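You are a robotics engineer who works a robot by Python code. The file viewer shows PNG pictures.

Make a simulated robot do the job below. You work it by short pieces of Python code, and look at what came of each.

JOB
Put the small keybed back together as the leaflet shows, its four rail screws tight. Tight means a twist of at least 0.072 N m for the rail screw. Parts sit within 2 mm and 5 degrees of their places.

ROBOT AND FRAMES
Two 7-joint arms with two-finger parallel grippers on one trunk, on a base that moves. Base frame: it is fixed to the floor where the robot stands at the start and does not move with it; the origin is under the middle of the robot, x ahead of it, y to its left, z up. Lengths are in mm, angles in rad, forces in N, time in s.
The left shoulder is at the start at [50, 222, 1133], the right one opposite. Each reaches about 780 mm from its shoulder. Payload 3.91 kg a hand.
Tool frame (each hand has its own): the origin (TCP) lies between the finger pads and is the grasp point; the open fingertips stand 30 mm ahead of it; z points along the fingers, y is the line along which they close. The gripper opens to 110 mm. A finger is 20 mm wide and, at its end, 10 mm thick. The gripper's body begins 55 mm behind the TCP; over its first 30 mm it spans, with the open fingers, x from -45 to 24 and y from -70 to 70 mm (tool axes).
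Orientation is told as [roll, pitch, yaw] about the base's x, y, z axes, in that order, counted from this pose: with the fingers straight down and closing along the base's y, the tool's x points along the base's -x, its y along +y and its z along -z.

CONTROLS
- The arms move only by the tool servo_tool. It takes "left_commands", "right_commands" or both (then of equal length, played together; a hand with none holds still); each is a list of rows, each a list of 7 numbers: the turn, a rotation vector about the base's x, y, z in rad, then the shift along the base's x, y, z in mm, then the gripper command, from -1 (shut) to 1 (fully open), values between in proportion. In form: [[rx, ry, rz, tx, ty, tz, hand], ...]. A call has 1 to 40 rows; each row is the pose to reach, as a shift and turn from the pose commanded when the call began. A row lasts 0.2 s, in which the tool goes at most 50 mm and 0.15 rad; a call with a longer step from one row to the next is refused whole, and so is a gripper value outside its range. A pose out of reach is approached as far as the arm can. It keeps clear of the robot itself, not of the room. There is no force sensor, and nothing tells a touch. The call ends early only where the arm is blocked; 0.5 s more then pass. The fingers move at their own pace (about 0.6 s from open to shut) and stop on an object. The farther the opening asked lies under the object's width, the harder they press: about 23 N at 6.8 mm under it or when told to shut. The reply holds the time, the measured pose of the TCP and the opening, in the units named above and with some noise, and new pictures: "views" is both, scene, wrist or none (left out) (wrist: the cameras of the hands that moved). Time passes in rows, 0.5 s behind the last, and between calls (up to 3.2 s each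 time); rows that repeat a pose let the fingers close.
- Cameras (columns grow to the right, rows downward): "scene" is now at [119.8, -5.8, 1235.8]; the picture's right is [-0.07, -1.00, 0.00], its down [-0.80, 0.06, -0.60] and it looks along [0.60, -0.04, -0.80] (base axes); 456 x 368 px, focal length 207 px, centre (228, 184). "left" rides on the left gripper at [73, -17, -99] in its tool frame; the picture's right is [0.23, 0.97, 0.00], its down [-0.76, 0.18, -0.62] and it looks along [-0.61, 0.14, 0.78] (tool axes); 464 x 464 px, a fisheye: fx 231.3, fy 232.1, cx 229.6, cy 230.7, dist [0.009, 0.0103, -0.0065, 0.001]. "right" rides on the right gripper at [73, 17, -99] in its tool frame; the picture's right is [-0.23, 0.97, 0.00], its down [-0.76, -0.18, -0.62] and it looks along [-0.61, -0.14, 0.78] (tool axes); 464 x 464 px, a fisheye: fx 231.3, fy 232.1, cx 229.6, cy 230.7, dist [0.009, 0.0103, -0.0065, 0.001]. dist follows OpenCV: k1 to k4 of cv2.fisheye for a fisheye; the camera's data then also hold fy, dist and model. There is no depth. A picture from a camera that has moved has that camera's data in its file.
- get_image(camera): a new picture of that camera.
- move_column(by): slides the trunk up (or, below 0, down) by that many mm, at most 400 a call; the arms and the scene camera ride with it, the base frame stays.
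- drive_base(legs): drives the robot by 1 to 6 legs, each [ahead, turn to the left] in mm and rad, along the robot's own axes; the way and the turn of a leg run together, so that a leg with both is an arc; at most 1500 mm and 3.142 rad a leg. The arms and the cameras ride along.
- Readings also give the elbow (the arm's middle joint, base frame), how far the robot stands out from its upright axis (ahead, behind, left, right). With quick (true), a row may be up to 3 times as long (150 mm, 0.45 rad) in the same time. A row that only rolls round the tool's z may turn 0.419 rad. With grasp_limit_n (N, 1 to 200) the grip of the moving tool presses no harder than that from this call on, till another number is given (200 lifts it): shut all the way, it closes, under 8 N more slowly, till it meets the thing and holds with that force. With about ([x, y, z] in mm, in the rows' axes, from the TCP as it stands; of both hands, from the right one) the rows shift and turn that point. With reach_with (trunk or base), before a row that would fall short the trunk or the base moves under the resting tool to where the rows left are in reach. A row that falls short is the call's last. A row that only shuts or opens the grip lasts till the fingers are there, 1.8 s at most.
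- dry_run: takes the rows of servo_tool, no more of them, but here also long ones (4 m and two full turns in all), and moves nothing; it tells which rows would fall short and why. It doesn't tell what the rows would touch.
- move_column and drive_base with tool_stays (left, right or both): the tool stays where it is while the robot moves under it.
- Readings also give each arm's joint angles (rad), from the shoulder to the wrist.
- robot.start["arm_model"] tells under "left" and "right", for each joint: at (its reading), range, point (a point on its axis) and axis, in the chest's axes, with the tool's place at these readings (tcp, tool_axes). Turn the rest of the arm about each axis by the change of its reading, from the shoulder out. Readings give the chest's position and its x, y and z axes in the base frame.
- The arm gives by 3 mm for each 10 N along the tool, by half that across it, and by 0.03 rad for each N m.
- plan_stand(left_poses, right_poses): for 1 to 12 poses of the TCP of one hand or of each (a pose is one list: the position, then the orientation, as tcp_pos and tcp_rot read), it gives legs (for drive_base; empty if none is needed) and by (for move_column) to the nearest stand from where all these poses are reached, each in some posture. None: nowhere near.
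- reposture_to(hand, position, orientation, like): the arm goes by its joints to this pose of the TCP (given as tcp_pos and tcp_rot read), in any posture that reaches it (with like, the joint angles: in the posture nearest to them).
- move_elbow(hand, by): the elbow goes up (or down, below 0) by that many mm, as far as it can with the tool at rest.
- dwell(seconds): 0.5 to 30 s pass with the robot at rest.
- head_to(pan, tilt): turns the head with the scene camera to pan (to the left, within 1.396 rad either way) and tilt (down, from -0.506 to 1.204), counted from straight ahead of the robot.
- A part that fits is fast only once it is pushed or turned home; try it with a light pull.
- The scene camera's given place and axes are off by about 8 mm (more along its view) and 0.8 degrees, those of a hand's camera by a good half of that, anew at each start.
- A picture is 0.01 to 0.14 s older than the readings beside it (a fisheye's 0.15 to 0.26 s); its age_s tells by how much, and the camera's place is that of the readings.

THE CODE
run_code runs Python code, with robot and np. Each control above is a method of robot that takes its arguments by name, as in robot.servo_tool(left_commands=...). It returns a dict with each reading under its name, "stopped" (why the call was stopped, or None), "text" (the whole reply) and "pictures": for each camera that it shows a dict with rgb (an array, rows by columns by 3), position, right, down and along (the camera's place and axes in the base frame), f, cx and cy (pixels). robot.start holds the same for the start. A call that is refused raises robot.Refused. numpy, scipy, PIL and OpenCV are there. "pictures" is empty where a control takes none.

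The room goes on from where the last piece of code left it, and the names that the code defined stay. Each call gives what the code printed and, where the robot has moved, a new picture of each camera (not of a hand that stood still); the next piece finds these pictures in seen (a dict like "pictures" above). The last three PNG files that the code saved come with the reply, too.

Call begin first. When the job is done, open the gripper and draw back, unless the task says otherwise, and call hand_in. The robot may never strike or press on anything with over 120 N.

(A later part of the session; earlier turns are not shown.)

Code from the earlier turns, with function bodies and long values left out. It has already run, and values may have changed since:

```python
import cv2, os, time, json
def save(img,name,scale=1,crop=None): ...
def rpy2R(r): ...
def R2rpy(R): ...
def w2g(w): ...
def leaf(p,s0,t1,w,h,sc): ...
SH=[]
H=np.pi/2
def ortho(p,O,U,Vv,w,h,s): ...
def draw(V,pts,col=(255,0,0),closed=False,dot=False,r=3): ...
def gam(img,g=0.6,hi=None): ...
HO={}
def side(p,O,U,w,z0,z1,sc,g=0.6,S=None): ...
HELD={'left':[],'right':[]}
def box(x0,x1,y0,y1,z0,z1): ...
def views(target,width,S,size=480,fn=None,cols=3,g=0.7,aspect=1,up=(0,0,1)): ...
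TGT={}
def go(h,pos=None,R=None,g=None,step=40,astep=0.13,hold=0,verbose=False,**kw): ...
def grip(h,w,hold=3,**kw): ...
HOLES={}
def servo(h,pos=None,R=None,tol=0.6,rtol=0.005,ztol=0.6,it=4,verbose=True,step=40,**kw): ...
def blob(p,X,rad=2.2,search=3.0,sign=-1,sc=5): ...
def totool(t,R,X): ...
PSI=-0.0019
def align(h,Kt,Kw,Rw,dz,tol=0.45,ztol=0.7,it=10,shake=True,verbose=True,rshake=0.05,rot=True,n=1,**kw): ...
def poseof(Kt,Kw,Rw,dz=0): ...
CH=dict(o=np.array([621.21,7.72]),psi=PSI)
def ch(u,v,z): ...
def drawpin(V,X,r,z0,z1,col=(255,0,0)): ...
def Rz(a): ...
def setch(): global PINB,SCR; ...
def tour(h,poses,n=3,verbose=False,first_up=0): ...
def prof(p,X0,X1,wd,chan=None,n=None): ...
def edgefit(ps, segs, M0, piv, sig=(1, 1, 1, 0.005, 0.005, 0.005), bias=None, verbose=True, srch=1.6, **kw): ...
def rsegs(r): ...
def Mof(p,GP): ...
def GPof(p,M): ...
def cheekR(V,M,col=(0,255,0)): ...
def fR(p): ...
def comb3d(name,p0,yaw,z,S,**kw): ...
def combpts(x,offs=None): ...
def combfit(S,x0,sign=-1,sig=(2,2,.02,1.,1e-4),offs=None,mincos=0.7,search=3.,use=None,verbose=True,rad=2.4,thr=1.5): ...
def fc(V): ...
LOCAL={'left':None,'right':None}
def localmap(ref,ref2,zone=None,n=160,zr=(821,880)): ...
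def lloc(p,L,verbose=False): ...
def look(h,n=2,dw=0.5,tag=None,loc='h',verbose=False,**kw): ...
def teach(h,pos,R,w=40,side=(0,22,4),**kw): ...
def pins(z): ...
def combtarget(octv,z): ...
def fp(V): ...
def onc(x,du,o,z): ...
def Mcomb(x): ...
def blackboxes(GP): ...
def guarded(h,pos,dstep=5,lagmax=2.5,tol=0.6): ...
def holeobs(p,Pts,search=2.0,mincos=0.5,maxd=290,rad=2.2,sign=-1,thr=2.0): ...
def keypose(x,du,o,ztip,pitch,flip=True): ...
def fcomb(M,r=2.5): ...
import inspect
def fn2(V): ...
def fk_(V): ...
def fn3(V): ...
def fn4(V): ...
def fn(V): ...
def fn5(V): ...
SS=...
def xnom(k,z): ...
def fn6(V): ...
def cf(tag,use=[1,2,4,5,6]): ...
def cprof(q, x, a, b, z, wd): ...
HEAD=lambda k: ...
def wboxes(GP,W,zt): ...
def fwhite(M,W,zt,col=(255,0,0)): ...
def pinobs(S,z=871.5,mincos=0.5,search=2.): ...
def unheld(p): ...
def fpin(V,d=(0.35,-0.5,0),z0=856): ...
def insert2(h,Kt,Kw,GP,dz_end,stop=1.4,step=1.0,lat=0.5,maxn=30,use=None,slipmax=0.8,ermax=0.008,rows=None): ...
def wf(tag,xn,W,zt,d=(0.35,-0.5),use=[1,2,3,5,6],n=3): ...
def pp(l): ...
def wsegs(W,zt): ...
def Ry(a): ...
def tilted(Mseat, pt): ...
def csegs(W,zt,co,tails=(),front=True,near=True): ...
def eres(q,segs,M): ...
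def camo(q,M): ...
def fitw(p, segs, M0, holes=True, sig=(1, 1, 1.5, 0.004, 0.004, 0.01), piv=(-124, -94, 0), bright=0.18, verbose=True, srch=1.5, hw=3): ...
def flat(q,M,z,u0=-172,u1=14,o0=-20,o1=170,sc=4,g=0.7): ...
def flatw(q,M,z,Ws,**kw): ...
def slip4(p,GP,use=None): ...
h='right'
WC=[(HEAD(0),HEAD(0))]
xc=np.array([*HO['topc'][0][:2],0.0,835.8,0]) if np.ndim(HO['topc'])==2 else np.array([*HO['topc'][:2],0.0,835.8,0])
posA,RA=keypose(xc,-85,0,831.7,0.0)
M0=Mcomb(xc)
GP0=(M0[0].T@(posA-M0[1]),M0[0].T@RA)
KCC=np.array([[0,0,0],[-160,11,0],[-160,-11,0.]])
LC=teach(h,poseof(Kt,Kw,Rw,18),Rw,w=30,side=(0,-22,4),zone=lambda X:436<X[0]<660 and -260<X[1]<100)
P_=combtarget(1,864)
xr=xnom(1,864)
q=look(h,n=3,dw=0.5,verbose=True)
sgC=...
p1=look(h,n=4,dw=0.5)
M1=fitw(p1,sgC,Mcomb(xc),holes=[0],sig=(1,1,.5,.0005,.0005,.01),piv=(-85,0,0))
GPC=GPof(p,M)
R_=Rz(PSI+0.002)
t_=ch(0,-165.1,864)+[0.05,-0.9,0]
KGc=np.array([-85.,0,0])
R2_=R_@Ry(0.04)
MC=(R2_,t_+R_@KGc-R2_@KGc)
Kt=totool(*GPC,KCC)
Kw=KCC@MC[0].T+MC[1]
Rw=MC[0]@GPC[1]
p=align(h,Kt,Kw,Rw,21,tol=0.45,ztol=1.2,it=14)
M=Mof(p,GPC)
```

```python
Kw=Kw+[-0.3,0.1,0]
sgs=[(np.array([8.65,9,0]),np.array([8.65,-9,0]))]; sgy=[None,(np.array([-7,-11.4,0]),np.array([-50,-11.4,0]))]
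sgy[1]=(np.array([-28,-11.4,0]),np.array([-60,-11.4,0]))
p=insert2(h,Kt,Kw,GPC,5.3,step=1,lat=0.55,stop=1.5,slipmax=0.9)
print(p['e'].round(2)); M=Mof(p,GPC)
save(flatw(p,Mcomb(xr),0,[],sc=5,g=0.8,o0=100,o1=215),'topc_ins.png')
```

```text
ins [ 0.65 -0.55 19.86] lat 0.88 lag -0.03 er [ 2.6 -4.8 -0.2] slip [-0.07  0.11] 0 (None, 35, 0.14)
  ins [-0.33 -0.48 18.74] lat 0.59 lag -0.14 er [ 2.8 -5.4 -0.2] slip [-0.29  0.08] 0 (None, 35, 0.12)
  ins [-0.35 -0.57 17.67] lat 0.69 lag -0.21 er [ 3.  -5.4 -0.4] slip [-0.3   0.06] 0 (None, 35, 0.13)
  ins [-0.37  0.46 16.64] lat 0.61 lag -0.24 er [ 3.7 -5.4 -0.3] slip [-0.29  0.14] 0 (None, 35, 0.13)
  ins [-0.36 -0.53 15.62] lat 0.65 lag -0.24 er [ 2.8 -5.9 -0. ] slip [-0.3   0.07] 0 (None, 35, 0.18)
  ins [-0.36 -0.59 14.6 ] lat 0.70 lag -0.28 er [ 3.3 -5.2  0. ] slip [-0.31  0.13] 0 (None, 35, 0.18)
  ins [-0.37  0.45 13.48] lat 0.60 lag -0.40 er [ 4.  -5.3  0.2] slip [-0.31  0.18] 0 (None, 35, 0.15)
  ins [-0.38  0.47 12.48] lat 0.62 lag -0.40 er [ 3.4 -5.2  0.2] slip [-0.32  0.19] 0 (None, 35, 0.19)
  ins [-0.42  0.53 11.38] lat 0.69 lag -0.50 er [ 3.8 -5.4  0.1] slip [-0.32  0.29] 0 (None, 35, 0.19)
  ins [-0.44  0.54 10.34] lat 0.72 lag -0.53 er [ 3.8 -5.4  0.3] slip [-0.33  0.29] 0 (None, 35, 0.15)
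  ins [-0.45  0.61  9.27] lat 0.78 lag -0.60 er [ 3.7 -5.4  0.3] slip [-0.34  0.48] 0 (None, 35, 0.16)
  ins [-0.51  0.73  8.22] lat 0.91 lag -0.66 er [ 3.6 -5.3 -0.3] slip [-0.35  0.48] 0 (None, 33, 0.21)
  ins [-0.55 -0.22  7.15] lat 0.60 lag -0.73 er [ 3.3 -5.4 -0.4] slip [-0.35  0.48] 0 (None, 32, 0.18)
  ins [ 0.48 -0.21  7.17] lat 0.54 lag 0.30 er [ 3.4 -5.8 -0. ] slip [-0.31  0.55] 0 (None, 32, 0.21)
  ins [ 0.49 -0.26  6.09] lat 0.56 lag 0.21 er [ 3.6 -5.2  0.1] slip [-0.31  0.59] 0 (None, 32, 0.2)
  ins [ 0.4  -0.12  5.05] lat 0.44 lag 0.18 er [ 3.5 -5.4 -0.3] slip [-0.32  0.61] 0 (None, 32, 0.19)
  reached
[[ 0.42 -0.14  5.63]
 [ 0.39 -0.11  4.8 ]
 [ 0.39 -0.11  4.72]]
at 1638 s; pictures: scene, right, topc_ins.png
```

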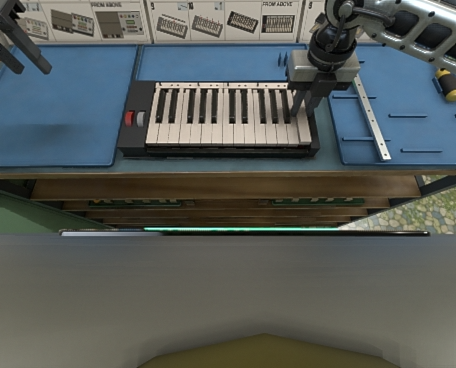

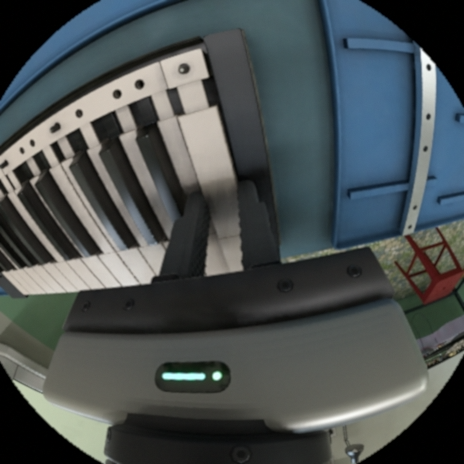

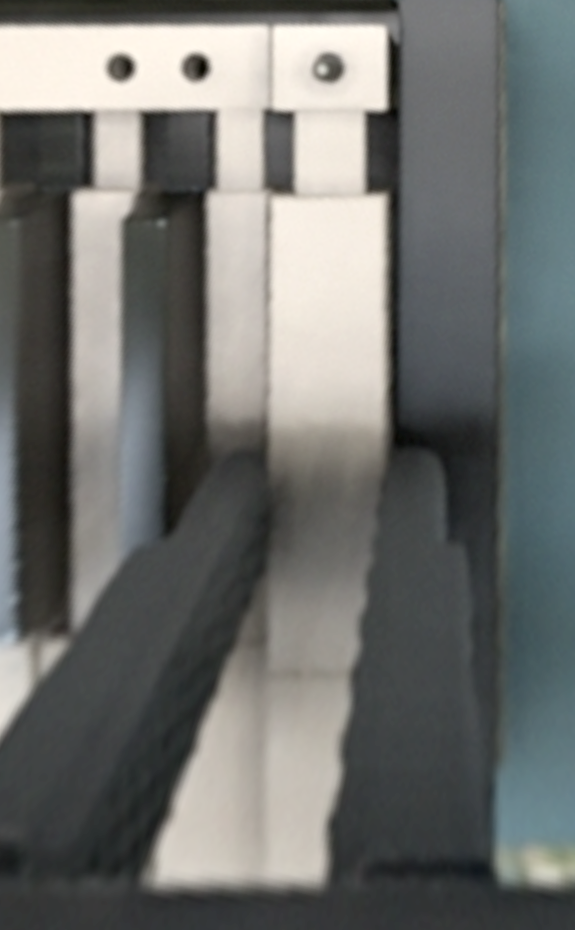

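```python
grip(h,21.3,hold=6); grip(h,25,hold=6); HELD[h]=[]
go(h,TGT[h][0]+[0,0,14],step=3); q=look(h,n=4,dw=0.6,verbose=True); LOCAL[h]=None
for u in(-40,-60,-150): print(u,pp(cprof(q,xr,(u,145),(u,205),864,16)))
go(h,TGT[h][0]+[0,0,30],step=15)
SP=[]
for v in(-165,-138,-72,-42,0,42,72,138,165):
    X=ch(0,v,0); SP+=tour(h,[([X[0]-76,X[1]+22,915],[0,0,-np.pi])],n=4,verbose=False)
print([np.round(s['position']-ch(0,v,864),1).tolist() for s,v in zip(SP,(-165,-138,-72,-42,0,42,72,138,165))])
print(pinobs(SP,mincos=0.6).round(2))
ims=[]
for s,v in zip(SP,(-165.1,-138.1,-72.05,-42,0,42,72.05,138.1,165.1)):
    im=ortho(s,ch(10,v+10,864),[0,-1,0],[-1,0,0],20,20,14); im=np.ascontiguousarray(gam(im,0.6)); cv2.drawMarker(im,(140,140),(255,0,0),0,12,1); cv2.putText(im,'%d'%v,(4,16),0,.5,(255,0,255),1); ims.append(im)
ims=ims[::-1]+[ims[0]*0]
save(np.vstack([np.hstack(ims[:5]),np.hstack(ims[5:10])]),'holes.png')
save(flatw(q,Mcomb(xr),0,[],sc=4,g=0.8,o0=100,o1=215),'topc_rel.png')
```

```text
grip right asked 21.3 reads 20.8
  grip right asked 25 reads 24.8
  lloc n 35 med 0.25 d [-0.2  -0.71 -1.  ] [-0.05  0.37 -1.16] vs hloc [-0.2  -0.71 -1.  ]
-40 [(153.8, -83), (155.3, 89), (177.9, -91), (180.1, 35)]
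-60 [(153.7, -64), (155.5, 75), (178.1, -80), (180.1, 28)]
-150 [(153.6, -50), (155.8, 50), (169.9, -52), (200.2, 21)]
skip [np.float64(544.3234998113775), np.float64(194.9697021750896), 915] [0, 0, -3.141592653589793] right hand would fall short: row 1 (row 1: joint 2 at its end (1 is at the shoulder); short by 18.0 mm and 0.0
[[-0.8, 0.1, 154.2], [0.5, 0.4, 154.4], [0.5, 2.1, 155.6], [-0.1, -0.1, 155.9], [-1.6, -0.1, 155.4], [-0.8, -0.9, 154.2], [-0.7, -1.4, 155.9], [0.0, 0.2, 155.8]]
[[829.     3.     0.1    1.04]
 [829.     4.     0.03  -0.87]
 [830.     3.     0.82   1.78]
 [830.     4.     0.15  -0.42]
 [831.     3.    -0.04  -0.46]
 [831.     4.    -0.02  -1.66]
 [832.     3.     0.1   -0.24]
 [833.     0.     1.98   0.51]
 [833.     1.     0.33   1.57]
 [833.     2.    -0.27  -0.97]
 [834.     3.    -0.03  -1.8 ]
 [835.     1.     0.14  -0.6 ]]
Traceback (most recent call last):
  File "code169", line 14, in <module>
    save(np.vstack([np.hstack(ims[:5]),np.hstack(ims[5:10])]),'holes.png')
         ~~~~~~~~~^^^^^^^^^^^^^^^^^^^^^^^^^^^^^^^^^^^^^^^^^^^
ValueError: all the input array dimensions except for the concatenation axis must match exactly, but along dimension 1, the array at index 0 has size 1400 and the array at index 1 has size 1120
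at 1653 s; pictures: scene, right
```

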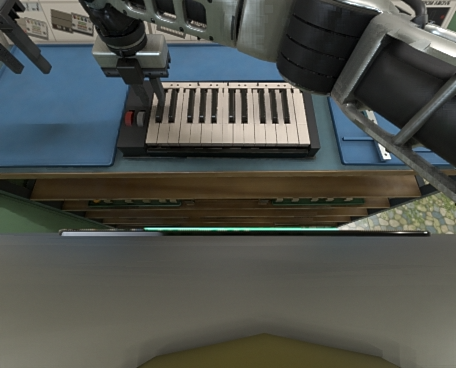

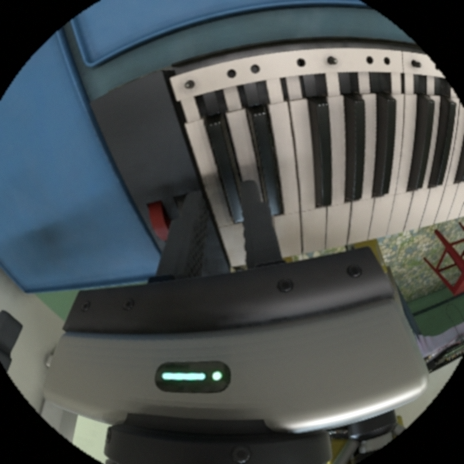

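```python
ims=[]
for s,v in zip(SP,(-165.1,-138.1,-72.05,-42,0,42,72.05,138.1)):
    im=ortho(s,ch(8,v+8-0.7,864),[0,-1,0],[-1,0,0],16,16,20); im=np.ascontiguousarray(gam(im,0.5)); cv2.drawMarker(im,(160,160),(255,0,0),0,12,1); cv2.circle(im,(160,160),50,(255,0,0),1); cv2.putText(im,'%d'%v,(4,16),0,.5,(255,0,255),1); ims.append(im)
ims=ims[::-1]
save(np.vstack([np.hstack(ims[0::2]),np.hstack(ims[1::2])]),'holes.png')
save(flatw(q,Mcomb(xr),0,[],sc=4,g=0.8,o0=100,o1=215),'topc_rel.png')
print(pinobs(SP,z=873.4,mincos=0.6).round(2))
for s,v in zip(SP,(-165.1,-138.1,-72.05,-42,0,42,72.05,138.1)):
    if abs(v) in(138.1,42): b=blob(s,ch(0,v,864),2.5,2.5,-1); print(v,(b[0]-ch(0,v,864)).round(2),b[2])
```

```text
[[829.     3.     0.09  -0.15]
 [829.     4.     0.02  -0.86]
 [830.     3.     0.88   0.81]
 [830.     4.     0.15  -0.06]
 [831.     3.    -0.03  -0.43]
 [832.     3.     0.1    0.15]
 [833.     1.     0.33   0.6 ]
 [833.     2.    -0.29  -0.96]
 [834.     0.     1.28   0.14]
 [834.     1.     0.6    1.94]
 [834.     3.    -0.04  -0.36]
 [835.     1.     0.12  -0.6 ]]
-138.1 [ 0.7  -0.64  0.  ] 2.6661503111593765
-42 [ 0.73 -0.56  0.  ] 2.681824864687164
42 [ 0.56 -1.11  0.  ] 2.658062683077209
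138.1 [-0.03 -1.31  0.  ] 2.66452917875374
at 1653 s; pictures: holes.png, topc_rel.png
```

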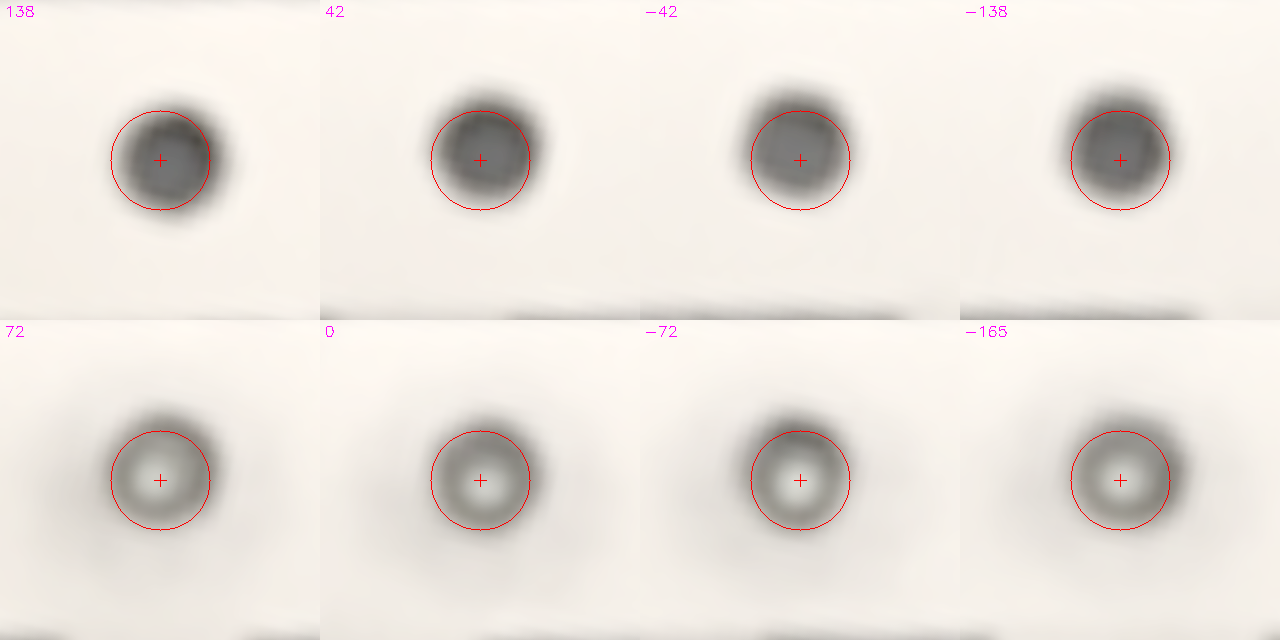

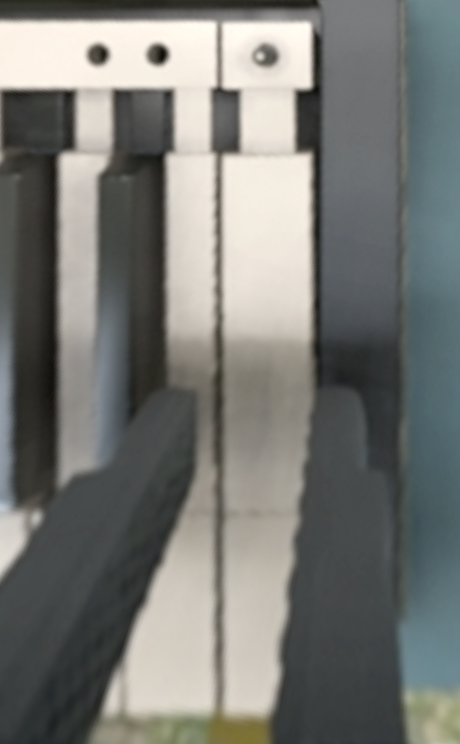

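```python
CH['o']=np.array(CH['o'],float)+[0,-0.65]; setch(); print(CH)
RO=np.array([-165.1,-138.1,-72.05,-42,0,42,72.05,138.1,165.1])
xr0=np.array([608.7,-335.8,-H+0.0588,839.95,0]); print(np.abs(combpts(xr0,RO)-HO['rail']).max())
Rp=rpy2R([0,0,-np.pi+0.0588]); posR=np.array([608.7,-335.8,833.3+30]); M0=Mcomb(xr0); GP0=(M0[0].T@(posR-M0[1]),M0[0].T@Rp)
KR=np.array([[0,165.1,0],[0,0,0],[0,-165.1,0.]]); Kt=totool(*GP0,KR); Kw=KR@Rz(PSI).T+ch(0,0,872); Rw=Rz(PSI)@GP0[1]; print(R2rpy(Rw))
go(h,[570,60,980],[0,0,-np.pi]); go(h,[600,0,980],Rw)
keep={k:HOLES.pop(k) for k in list(HOLES)}; HOLES['none']=np.array([[0,0,0.]])
LR=teach(h,poseof(Kt,Kw,Rw,17),Rw,w=24,side=(-20,0,8),zone=lambda X:436<X[0]<660 and -200<X[1]<260)
q=LR['ref']; print(q['position'],pinobs([q,SH[-2]],z=873.4,mincos=0.5).round(2))
HOLES.update(keep)
P_=np.array([ch(0,v,864) for v in(138.1,123.1,93.05,42,27)]); print([(i,(b-P_[i])[:2].round(2)) for i,b in holeobs(q,P_,mincos=0.5,rad=2.4)])
save(views(ch(0,60,868),300,[q],size=1300,cols=1,fn=lambda V:[drawpin(V,X,2,864,873.4,(0,255,0)) for X in pins(873.4)],aspect=3.5),'rail_teach.png')
go(h,[608,-300,980],[0,0,-2.3]); go(h,posR+[0,0,75],Rp,g=w2g(27))
SR=tour(h,[([600,-290,905],[0,0,-np.pi]),([560,-400,905],[0,0,-np.pi])],n=3,verbose=True)
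ims=[side(SR[1],[540,-349],[0.998,0.0588],130,818,846,10,g=0.7)]
save(ims[0],'rail_side.png')
```

```text
{'o': array([620.01,   7.32]), 'psi': -0.0019}
0.1697630989746699
[ 0.    0.   -1.57]
  local map 44 z [846.69 867.32 868.46 871.84 874.69]
[ 641.62   83.51 1017.23] [[838.     2.    -1.15  -0.1 ]
 [837.     1.     0.65   0.26]]
[(1, array([ 0.21, -0.1 ])), (2, array([ 0.37, -0.09])), (3, array([ 0.55, -0.02])), (4, array([ 0.55, -0.06]))]
  hloc n 5 res [0.04 0.04 0.07 0.12 0.14] d [ 0.18 -0.02  0.47] [ 0.01  0.08 -0.07]
  hloc n 4 res [0.07 0.07 0.05 0.05] d [ 0.48 -0.04  0.31] [ 0.22 -0.13  0.06]
at 1669 s; pictures: scene, right, rail_teach.png, rail_side.png
```

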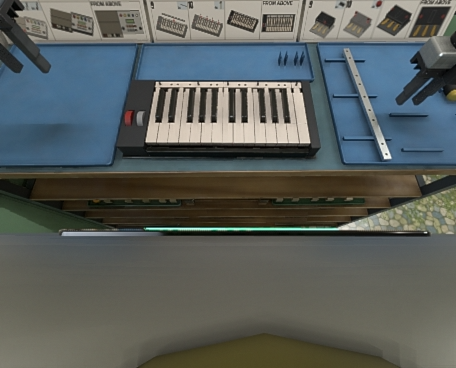

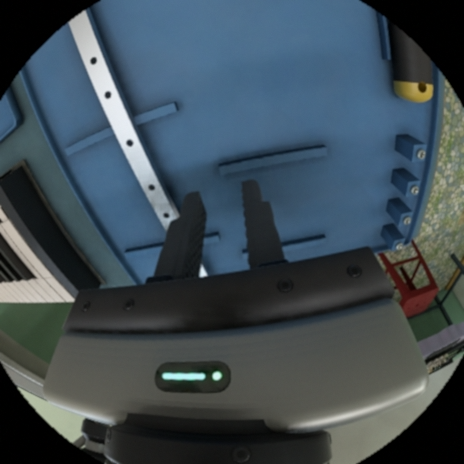

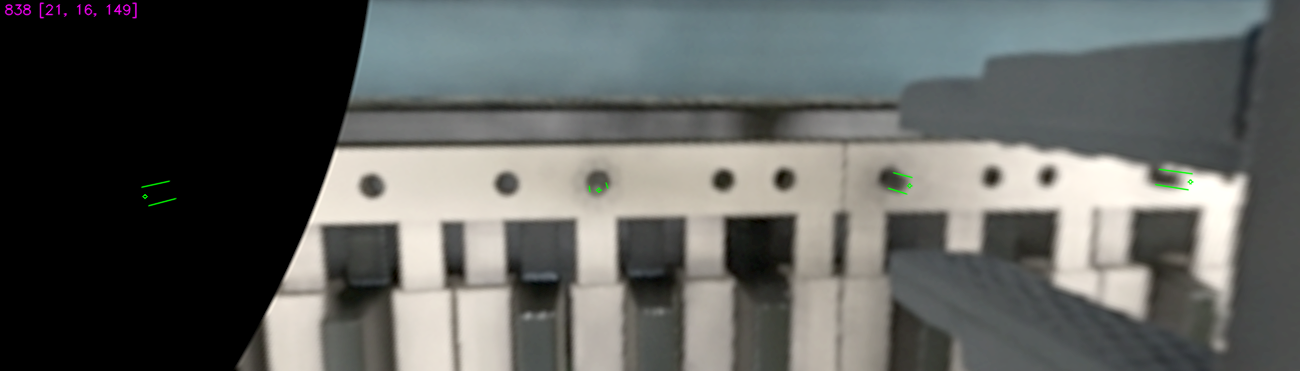

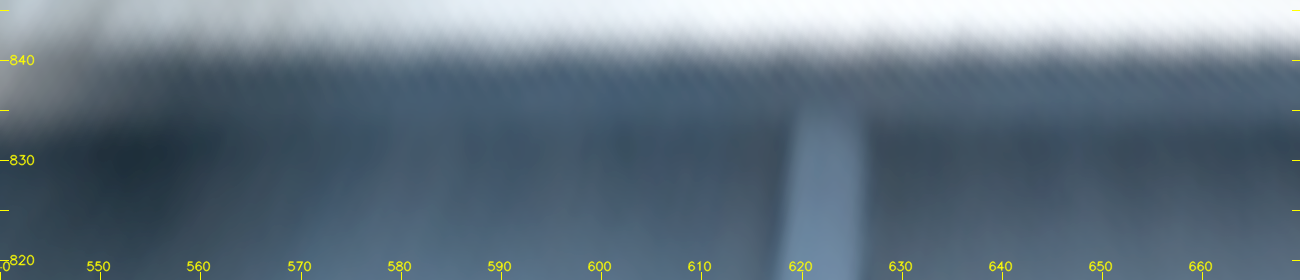

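```python
posR=np.array([608.2,-335.83,834+30])
go(h,posR+[0,0,50],Rp); p=servo(h,posR+[0,0,18],Rp,step=10,rtol=0.004,it=6)
p=guarded(h,posR,tol=0.5)
p0=look(h,n=3,dw=0.5,verbose=True); print(GPof(p0,Mcomb(xr0))[0],R2rpy(GPof(p0,Mcomb(xr0))[1]))
railholes=HOLES.pop('rail')
grip(h,0,hold=6)
p1=look(h,n=4,dw=0.5); x1=combfit([p1],xr0,offs=RO,sig=(2,2,.02,.7,1e-4),mincos=0.5); GPC=GPof(p1,Mcomb(x1)); print(GPC[0],R2rpy(GPC[1]))
HELD[h]=[totool(*GPC,box(-10.5,10.5,-179,179,-9,1))]
go(h,TGT[h][0]+[0,0,10],step=2)
p=look(h,n=4,dw=0.7); M=Mof(p,GPC); xg=[M[1][0],M[1][1],np.arctan2(-M[0][0,1],M[0][1,1]),M[1][2],-M[0][2,1]]; print(np.round(xg,4))
x2=combfit([unheld(p)],xg,offs=RO,sig=(2,2,.02,.7,.004),mincos=0.5)
sgR=[(np.array([u,a,0.]),np.array([u,b,0.])) for u in(-8.65,8.65) for a,b in((20,170),(-170,-20))]
eres(p,sgR,M)
```

```text
servo right 2 at [ 607.91 -335.44  881.4 ] e [-0.29  0.39 -0.6 ] [-2.9 -0.1  0.3] n 3
  servo right 2 at [ 607.91 -336.26  863.74] e [-0.29 -0.43 -0.26] [-3.   0.3  0.9] n 4
  hloc n 4 res [0.02 0.03 0.01 0.02] d [ 0.05 -0.21 -0.01] [0.02 0.06 0.02]
[ 0.41 -0.83 23.79] [ 0.   -0.   -1.57]
  grip right asked 0 reads 15.2
  combfit n 3 med 0.01 hole0 [ 608.48 -336.65] yaw -1.5141 z 839.89 slope 0.0000
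[ 0.03 -0.74 23.87] [-0.   -0.   -1.57]
[ 607.95 -335.73   -1.51  850.6    -0.  ]
  combfit n 3 med 0.02 hole0 [ 607.95 -335.78] yaw -1.5134 z 850.62 slope 0.0001
   seg [-8.6 20.   0. ] -> [ -8.6 170. ] [-0.18 -0.25 -0.29 -0.3  -0.3  -0.32 -0.32 -0.33 -0.37 -0.37 -0.37 -0.39]
   seg [  -8.6 -170.     0. ] -> [ -8.6 -20. ] [-0.13]
   seg [ 8.6 20.   0. ] -> [  8.6 170. ] [0.08 0.1  0.11 0.17 0.17 0.17 0.21 0.15 0.2  0.27 0.27]
at 1684 s; pictures: scene, right
```

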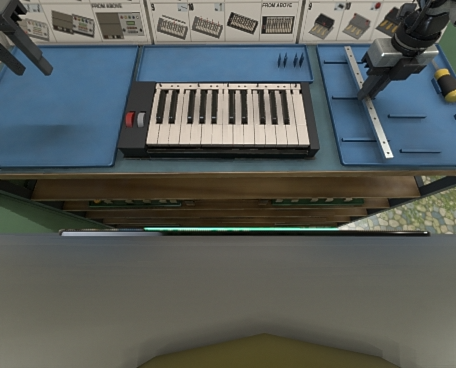

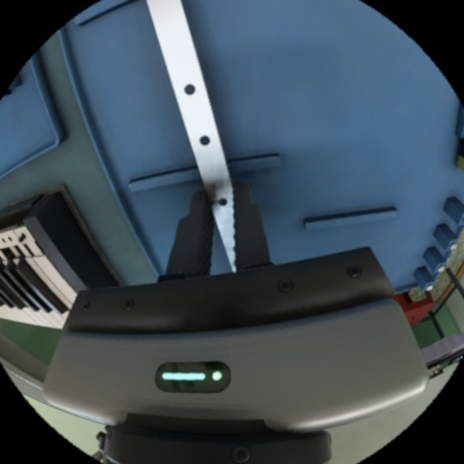

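```python
Kt=totool(*GPC,KR); Kw=KR@Rz(PSI).T+ch(0,0,872)+[0.1,0.25,0]; Rw=Rz(PSI)@GPC[1]
go(h,TGT[h][0]+[0,0,85],step=10)
go(h,[590,-300,TGT[h][0][2]],Rw,astep=0.07,step=10)
go(h,poseof(Kt,Kw,Rw,60),Rw,step=20,hold=1)
LOCAL[h]=LR
go(h,poseof(Kt,Kw,Rw,15),Rw,step=6)
p=align(h,Kt,Kw,Rw,15,tol=0.55,ztol=1.3,it=22); print(p['e'].round(2))
p=look(h,n=4,dw=0.5); M=Mof(p,GPC); eres(p,sgR,M)
def frail(M):
    def f(V):
        for o in RO: draw(V,M[0]@[0,-o,0]+M[1]+2.6*np.c_[np.cos(np.linspace(0,6.29,20)),np.sin(np.linspace(0,6.29,20)),np.zeros(20)],(255,0,0))
        for X in pins(873.4)+[.1,.25,0]: drawpin(V,X,2,864,873.4,(0,255,0))
    return f
save(views(ch(0,45,880),170,[p],size=1300,cols=1,fn=frail(M),aspect=3),'rail_hover.png')
```

```text
align 0 mean [-0.51  0.68  0.25] lat 1.17 latr 0.44 zspread 1.20 er [-3.7 -6.6 -2.6] n (None, 15, 0.1)
  align 1 mean [ 0.05 -0.46  0.09] lat 0.98 latr 0.82 zspread 0.13 er [0.4 0.3 5. ] n (None, 18, 0.14)
  align 2 mean [-0.27  0.57 -0.29] lat 0.69 latr 0.10 zspread 0.37 er [-1.1  4.1 -0.6] n (None, 16, 0.14)
  align 3 mean [ 0.14 -1.64  0.44] lat 1.66 latr 0.14 zspread 0.50 er [-1.5  4.7 -0.9] n (None, 18, 0.16)
  align 4 mean [-0.63  0.7   0.08] lat 1.07 latr 0.17 zspread 0.46 er [-1.4  4.3 -1.1] n (None, 13, 0.1)
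  align 5 mean [0.41 0.61 0.16] lat 0.84 latr 0.16 zspread 0.77 er [-2.3  3.9 -1. ] n (None, 19, 0.13)
  align 6 mean [ 0.41 -0.44 -0.36] lat 0.70 latr 0.13 zspread 0.86 er [-2.6  4.1 -0.8] n (None, 20, 0.14)
  align 7 mean [ 0.53 -0.24 -0.29] lat 0.72 latr 0.15 zspread 0.57 er [-1.7  4.3 -0.9] n (None, 23, 0.18)
  align 8 mean [-0.14 -0.19  0.61] lat 0.38 latr 0.19 zspread 0.63 er [-1.9  4.1 -1.2] n (None, 19, 0.13)
[[ 0.05 -0.19  0.29]
 [-0.14 -0.19  0.61]
 [-0.33 -0.18  0.92]]
   seg [-8.6 20.   0. ] -> [ -8.6 170. ] [ 0.39  0.06 -0.1   0.34  0.1   0.1   0.35  0.08  0.18  0.21  0.37  0.05]
   seg [  -8.6 -170.     0. ] -> [ -8.6 -20. ] [0.46]
   seg [ 8.6 20.   0. ] -> [  8.6 170. ] [-0.53 -0.49 -0.44 -0.54 -0.4  -0.46 -0.43 -0.47 -0.47 -0.47 -0.49]
at 1709 s; pictures: scene, right, rail_hover.png
```

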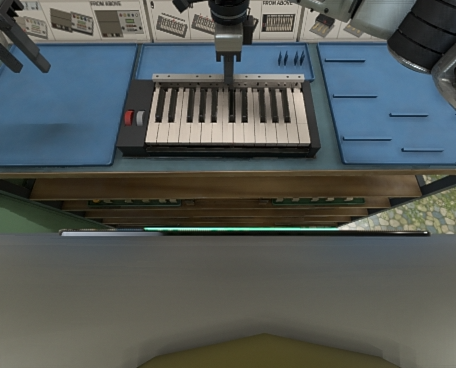

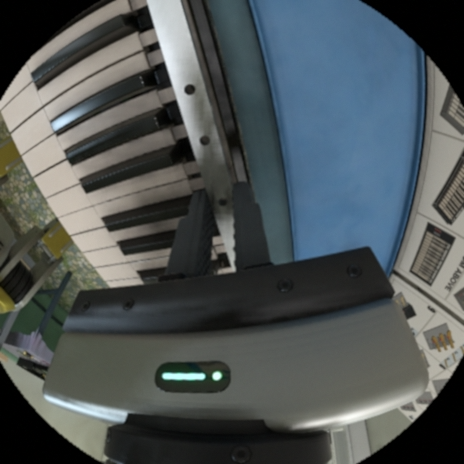

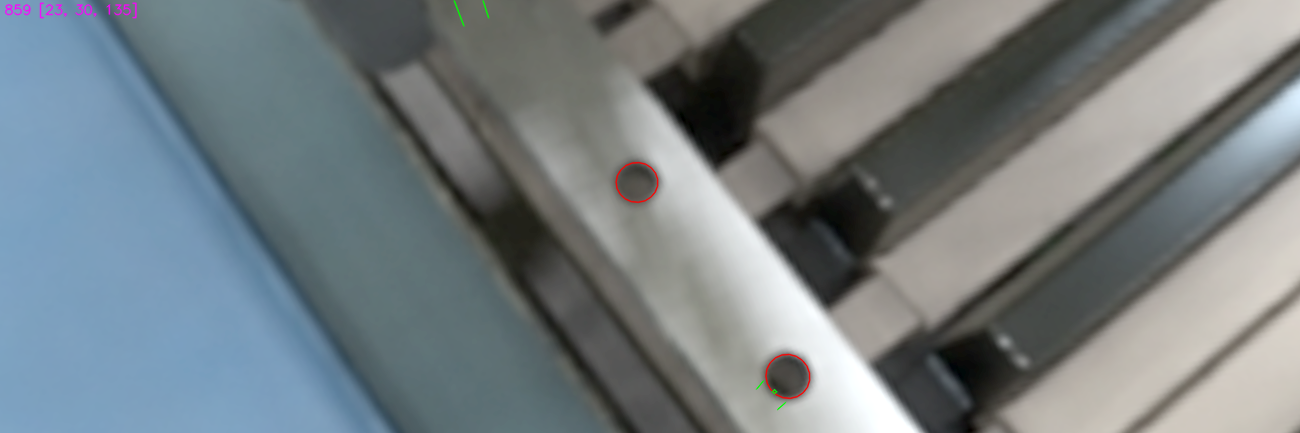

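```python
def slipR(p,GP,use=None):
    M=Mof(p,GP); P_=np.array([M[0]@[0,-o,0]+M[1] for o in(-42,)]); o=holeobs(unheld(p),P_,search=2.5,mincos=0.45,rad=2.5,sign=-1,thr=1.0)
    return ((o[0][1]-P_[0])[:2].round(2),1) if o else (np.zeros(2),0)
slip=slipR
p=insert2(h,Kt,Kw,GPC,-0.8,step=1,lat=0.6,stop=1.5,slipmax=1.5)
print(p['e'].round(2)); M=Mof(p,GPC)
save(views(ch(0,45,872),170,[p],size=1300,cols=1,fn=frail(M),aspect=3),'rail_ins.png')
```

```text
ins [-0.14 -0.26 14.26] lat 0.40 lag 0.26 er [-3.   3.5 -1. ] slip [ 0.01 -0.01] 1 (None, 16, 0.12)
  ins [-0.25  0.44 12.97] lat 0.62 lag -0.03 er [-2.   3.8 -1.1] slip [ 0.01 -0.02] 1 (None, 21, 0.19)
  ins [-0.01  0.29 12.64] lat 0.33 lag 0.64 er [-2.7  3.8 -1. ] slip [-0.02 -0.05] 1 (None, 22, 0.13)
  ins [-0.1   0.29 11.08] lat 0.36 lag 0.08 er [-2.2  3.7 -0.7] slip [-0.01 -0.06] 1 (None, 20, 0.2)
  ins [-0.06  0.37 11.23] lat 0.41 lag 1.23 er [-2.1  3.7 -0.7] slip [-0.04 -0.06] 1 (None, 20, 0.14)
  ins [0.09 0.17 9.34] lat 0.23 lag 0.34 er [-2.4  4.4 -0.4] slip [-0.02 -0.05] 1 (None, 20, 0.22)
  ins [0.17 0.12 8.9 ] lat 0.26 lag 0.90 er [-3.   4.4 -0.4] slip [-0.04 -0.03] 1 (None, 21, 0.22)
  ins [-0.81  0.01  7.58] lat 0.95 lag 0.58 er [-1.8  4.4 -0.8] slip [-0.04 -0.05] 1 (None, 20, 0.19)
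  ins [0.1  0.1  6.99] lat 0.22 lag 0.99 er [-1.8  3.9 -0.6] slip [-0.05 -0.05] 1 (None, 18, 0.23)
  ins [ 0.26 -0.45  5.84] lat 0.58 lag 0.84 er [-2.1  4.1 -0.6] slip [-0.04 -0.08] 1 (None, 19, 0.19)
  ins [ 0.33 -0.4   4.58] lat 0.59 lag 0.58 er [-1.7  4.  -0.7] slip [-0.04 -0.06] 1 (None, 21, 0.31)
  ins [ 0.27 -0.4   4.64] lat 0.54 lag 1.64 er [-1.7  4.  -0.5] slip [-0.06 -0.08] 1 (None, 21, 0.26)
  resistance
[[ 0.35 -0.4   4.37]
 [ 0.27 -0.4   4.64]
 [ 0.19 -0.4   4.92]]
at 1721 s; pictures: scene, right, rail_ins.png
```

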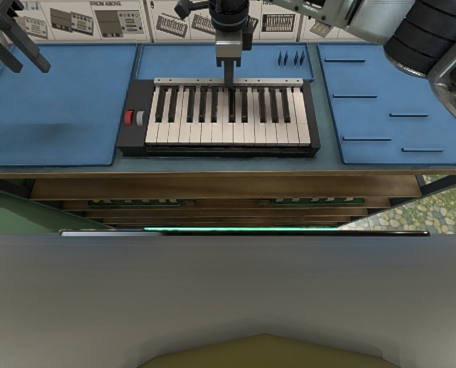

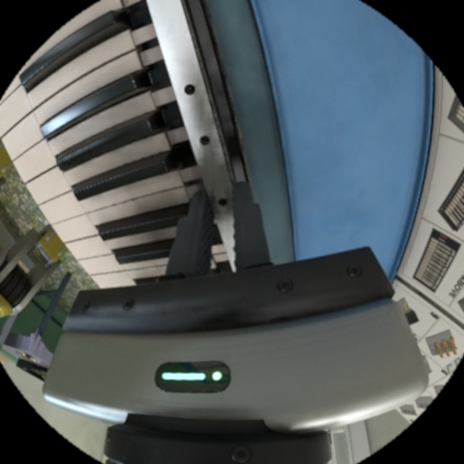

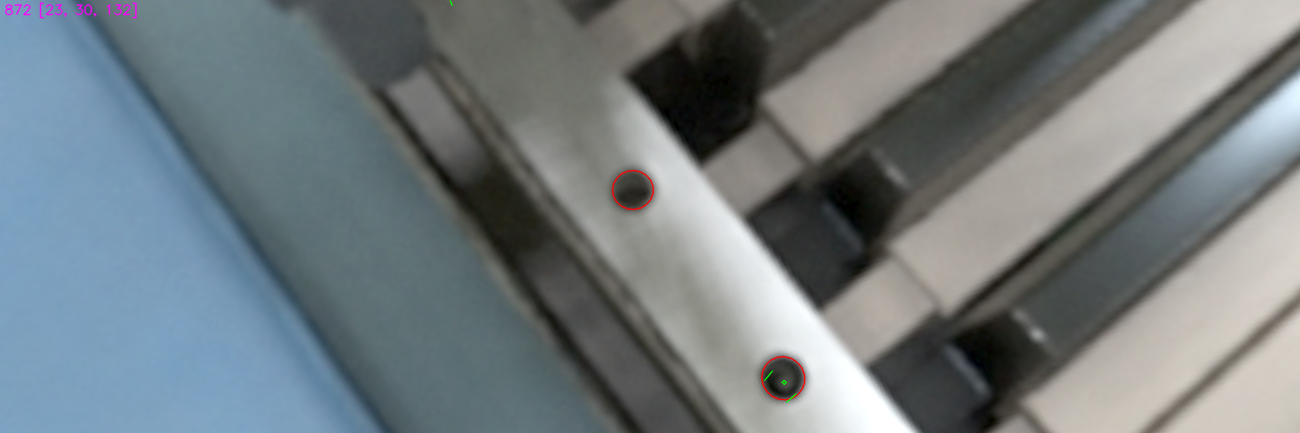

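```python
p=insert2(h,Kt,Kw,GPC,-1.0,step=1,lat=0.6,stop=2.3,slipmax=1.5,maxn=9)
print(p['e'].round(2)); M=Mof(p,GPC)
```

```text
ins [ 0.3  -0.48  3.27] lat 0.63 lag 1.27 er [-1.2  3.6 -0.6] slip [0.03 0.03] 1 (None, 22, 0.28)
  ins [0.24 0.57 2.81] lat 0.67 lag 1.81 er [-1.5  4.1 -0.7] slip [0.04 0.05] 1 (None, 22, 0.23)
  ins [0.28 0.47 1.11] lat 0.64 lag 1.11 er [-1.9  4.6 -0.9] slip [0.04 0.04] 1 (None, 17, 0.28)
  ins [0.26 0.64 0.67] lat 0.76 lag 1.67 er [-0.3  4.2 -0.8] slip [0.03 0.03] 1 (None, 16, 0.28)
  ins [ 0.34 -0.21  0.58] lat 0.53 lag 2.58 er [ 0.9  2.6 -0.9] slip [0.08 0.06] 1 (None, 16, 0.26)
  resistance
[[ 0.49 -0.21  0.73]
 [ 0.34 -0.21  0.58]
 [ 0.2  -0.21  0.44]]
at 1727 s; pictures: scene, right
```

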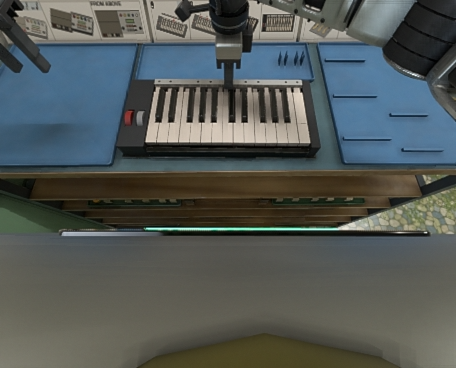

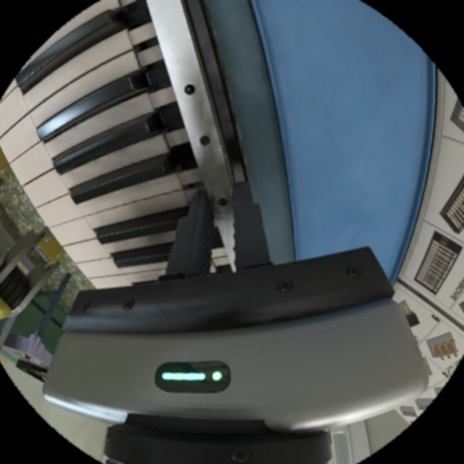

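```python
go(h,TGT[h][0]+[0,0,1.5],step=1)
grip(h,16.3,hold=6); grip(h,20,hold=6); HELD[h]=[]
go(h,TGT[h][0]+[0,0,22],step=3); q=look(h,n=3,dw=0.6,verbose=True); LOCAL[h]=None
go(h,TGT[h][0]+[0,0,40],step=15); go(h,[570,-60,960],[0,0,-np.pi])
SP=[]; VS=(-138.1,-42,42,138.1)
for v in VS:
    X=ch(0,v,0); SP+=tour(h,[([X[0]-76,X[1]+22,918],[0,0,-np.pi])],n=4,verbose=False)
SP+=tour(h,[([650,0,925],[0,-0.35,-np.pi]),([650,-110,925],[0,-0.35,-np.pi])],n=4)
ims=[]
for s,v in zip(SP,VS):
    im=ortho(s,ch(8,v+8,872),[0,-1,0],[-1,0,0],16,16,20); im=np.ascontiguousarray(gam(im,0.5)); cv2.drawMarker(im,(160,160),(255,0,0),0,12,1); cv2.circle(im,(160,160),50,(255,0,0),1); cv2.putText(im,'%d'%v,(4,16),0,.5,(255,0,255),1); ims.append(im)
save(np.hstack(ims[::-1]),'holes.png')
print(combfit(SP,[*ch(0,0,0)[:2],PSI,872,0],offs=RO,use=[1,3,5,7],sig=(2,2,.02,2,.01),mincos=0.5))
save(np.vstack([side(SP[4],[628.7,-90],[0,1],220,846,882,6,g=0.6),side(SP[5],[628.7,-190],[0,1],220,846,882,6,g=0.6)]),'stack.png')
```

```text
grip right asked 16.3 reads 16.4
  grip right asked 20 reads 20.7
  lloc n 32 med 0.13 d [-0.14  0.22 -0.06] [ 0.17  0.31 -0.27] vs hloc [-0.14  0.22 -0.06]
skip [650, 0, 925] [0, -0.35, -3.141592653589793] right hand would fall short: row 1 (row 1: the arm is stretched; short by 26.0 mm and 0.052 rad; no clear post
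  combfit n 13 med 0.21 hole0 [620.36   7.39] yaw -0.0002 z 872.28 slope 0.0011
[620.36   7.39  -0.   872.28   0.  ]
Traceback (most recent call last):
  File "code176", line 14, in <module>
    save(np.vstack([side(SP[4],[628.7,-90],[0,1],220,846,882,6,g=0.6),side(SP[5],[628.7,-190],[0,1],220,846,882,6,g=0.6)]),'stack.png')
                                                                           ~~^^^
IndexError: list index out of range
at 1745 s; pictures: scene, right, holes.png
```

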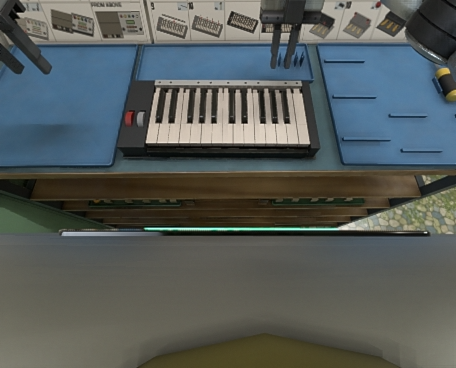

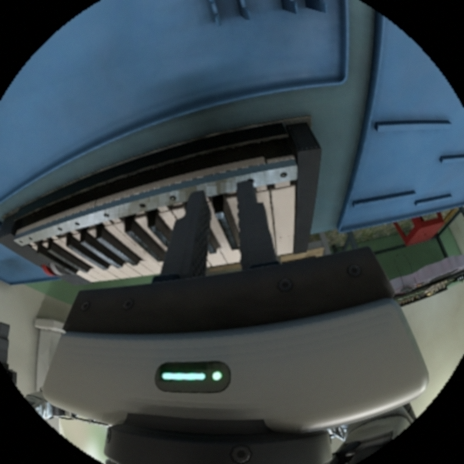

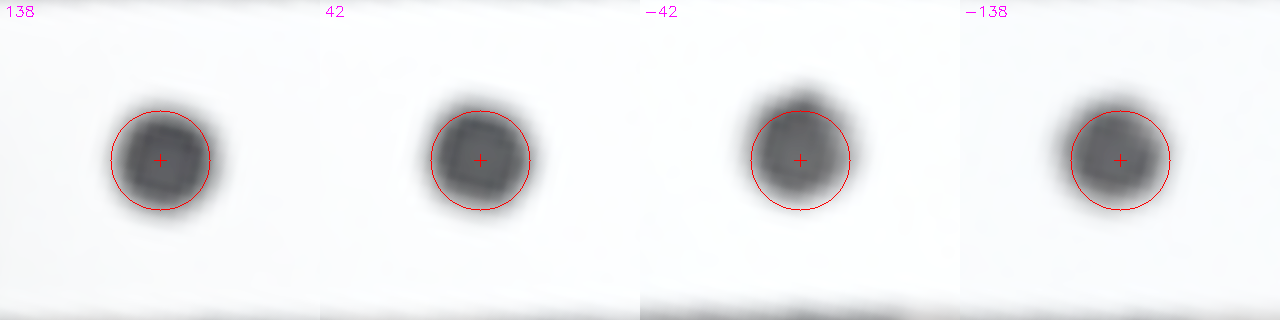

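```python
save(side(SP[4],[628.7,-190],[0,1],230,842,882,6,g=0.55),'stack.png')
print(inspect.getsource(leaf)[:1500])
c=[s for s in SH if s['id'] in(451,500,499)]
print([(s['id'],s['name'],s['position'].round()) for s in c])
s=[s for s in SH if s['id']==451][0]
save(s['rgb'],'leaf10.png',5,crop=(200,0,464,130))
```

```text
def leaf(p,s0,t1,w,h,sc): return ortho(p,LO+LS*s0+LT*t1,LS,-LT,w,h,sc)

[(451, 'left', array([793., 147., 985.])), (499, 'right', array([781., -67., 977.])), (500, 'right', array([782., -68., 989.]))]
at 1745 s; pictures: stack.png, leaf10.png
```

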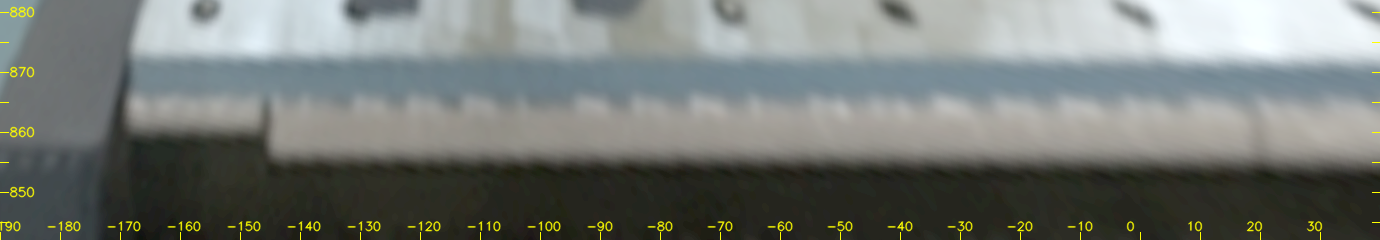

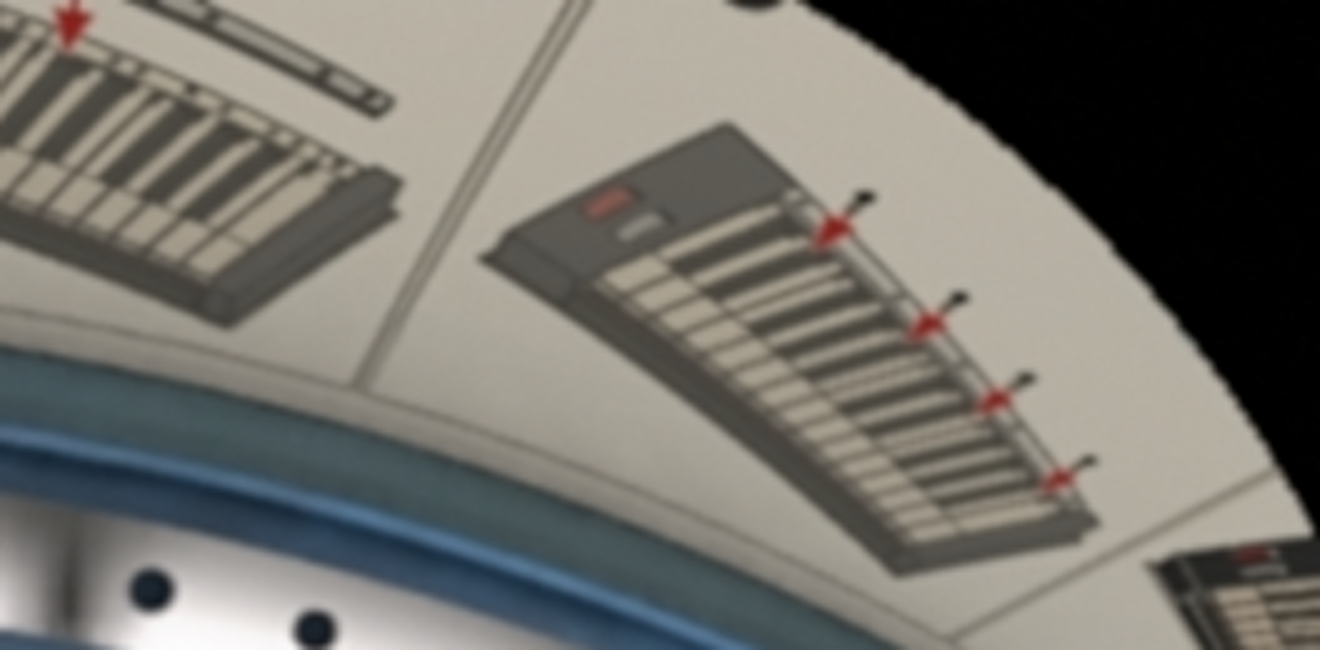

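```python
go(h,[560,-200,990],[0,0,-np.pi]); go(h,[520,-500,990],[0,0,-np.pi],g=w2g(22))
SS3=tour(h,[([485,-550,905],[0,0,-np.pi]),([560,-572,905],[0,0,-np.pi]),([560,-572,905],[0,0,-2.2]),([560,-572,905],[0,0,-H]),([540,-560,905],[0.55,0,-H])],n=5)
for q in SS3: print(q['id'],q['position'])
save(views([560.8,-571.8,853],42,SS3+[SS[0]],size=460,cols=3,g=0.9),'scr3.png')
q=SS3[0]
print('top view',prof(q,[560.8,-586,854],[560.8,-558,854],2),prof(q,[546,-571.8,854],[576,-571.8,854],2))
```

```text
885 [ 562.93 -574.9  1007.83]
886 [ 638.62 -594.11 1008.94]
887 [ 623.47 -524.19 1008.85]
888 [ 583.04 -496.7  1008.39]
889 [ 506.22 -483.3  1004.4 ]
top view [(-580.2, 28), (-576.2, 98), (-574.6, -32), (-573.2, 25), (-571.4, -27), (-569.9, 28), (-568.3, -93)] [(552.5, 16), (556.5, 103), (558.1, -31), (559.7, 43), (561.4, -40), (562.8, 35), (564.3, -94)]
at 1758 s; pictures: scene, right, scr3.png
```

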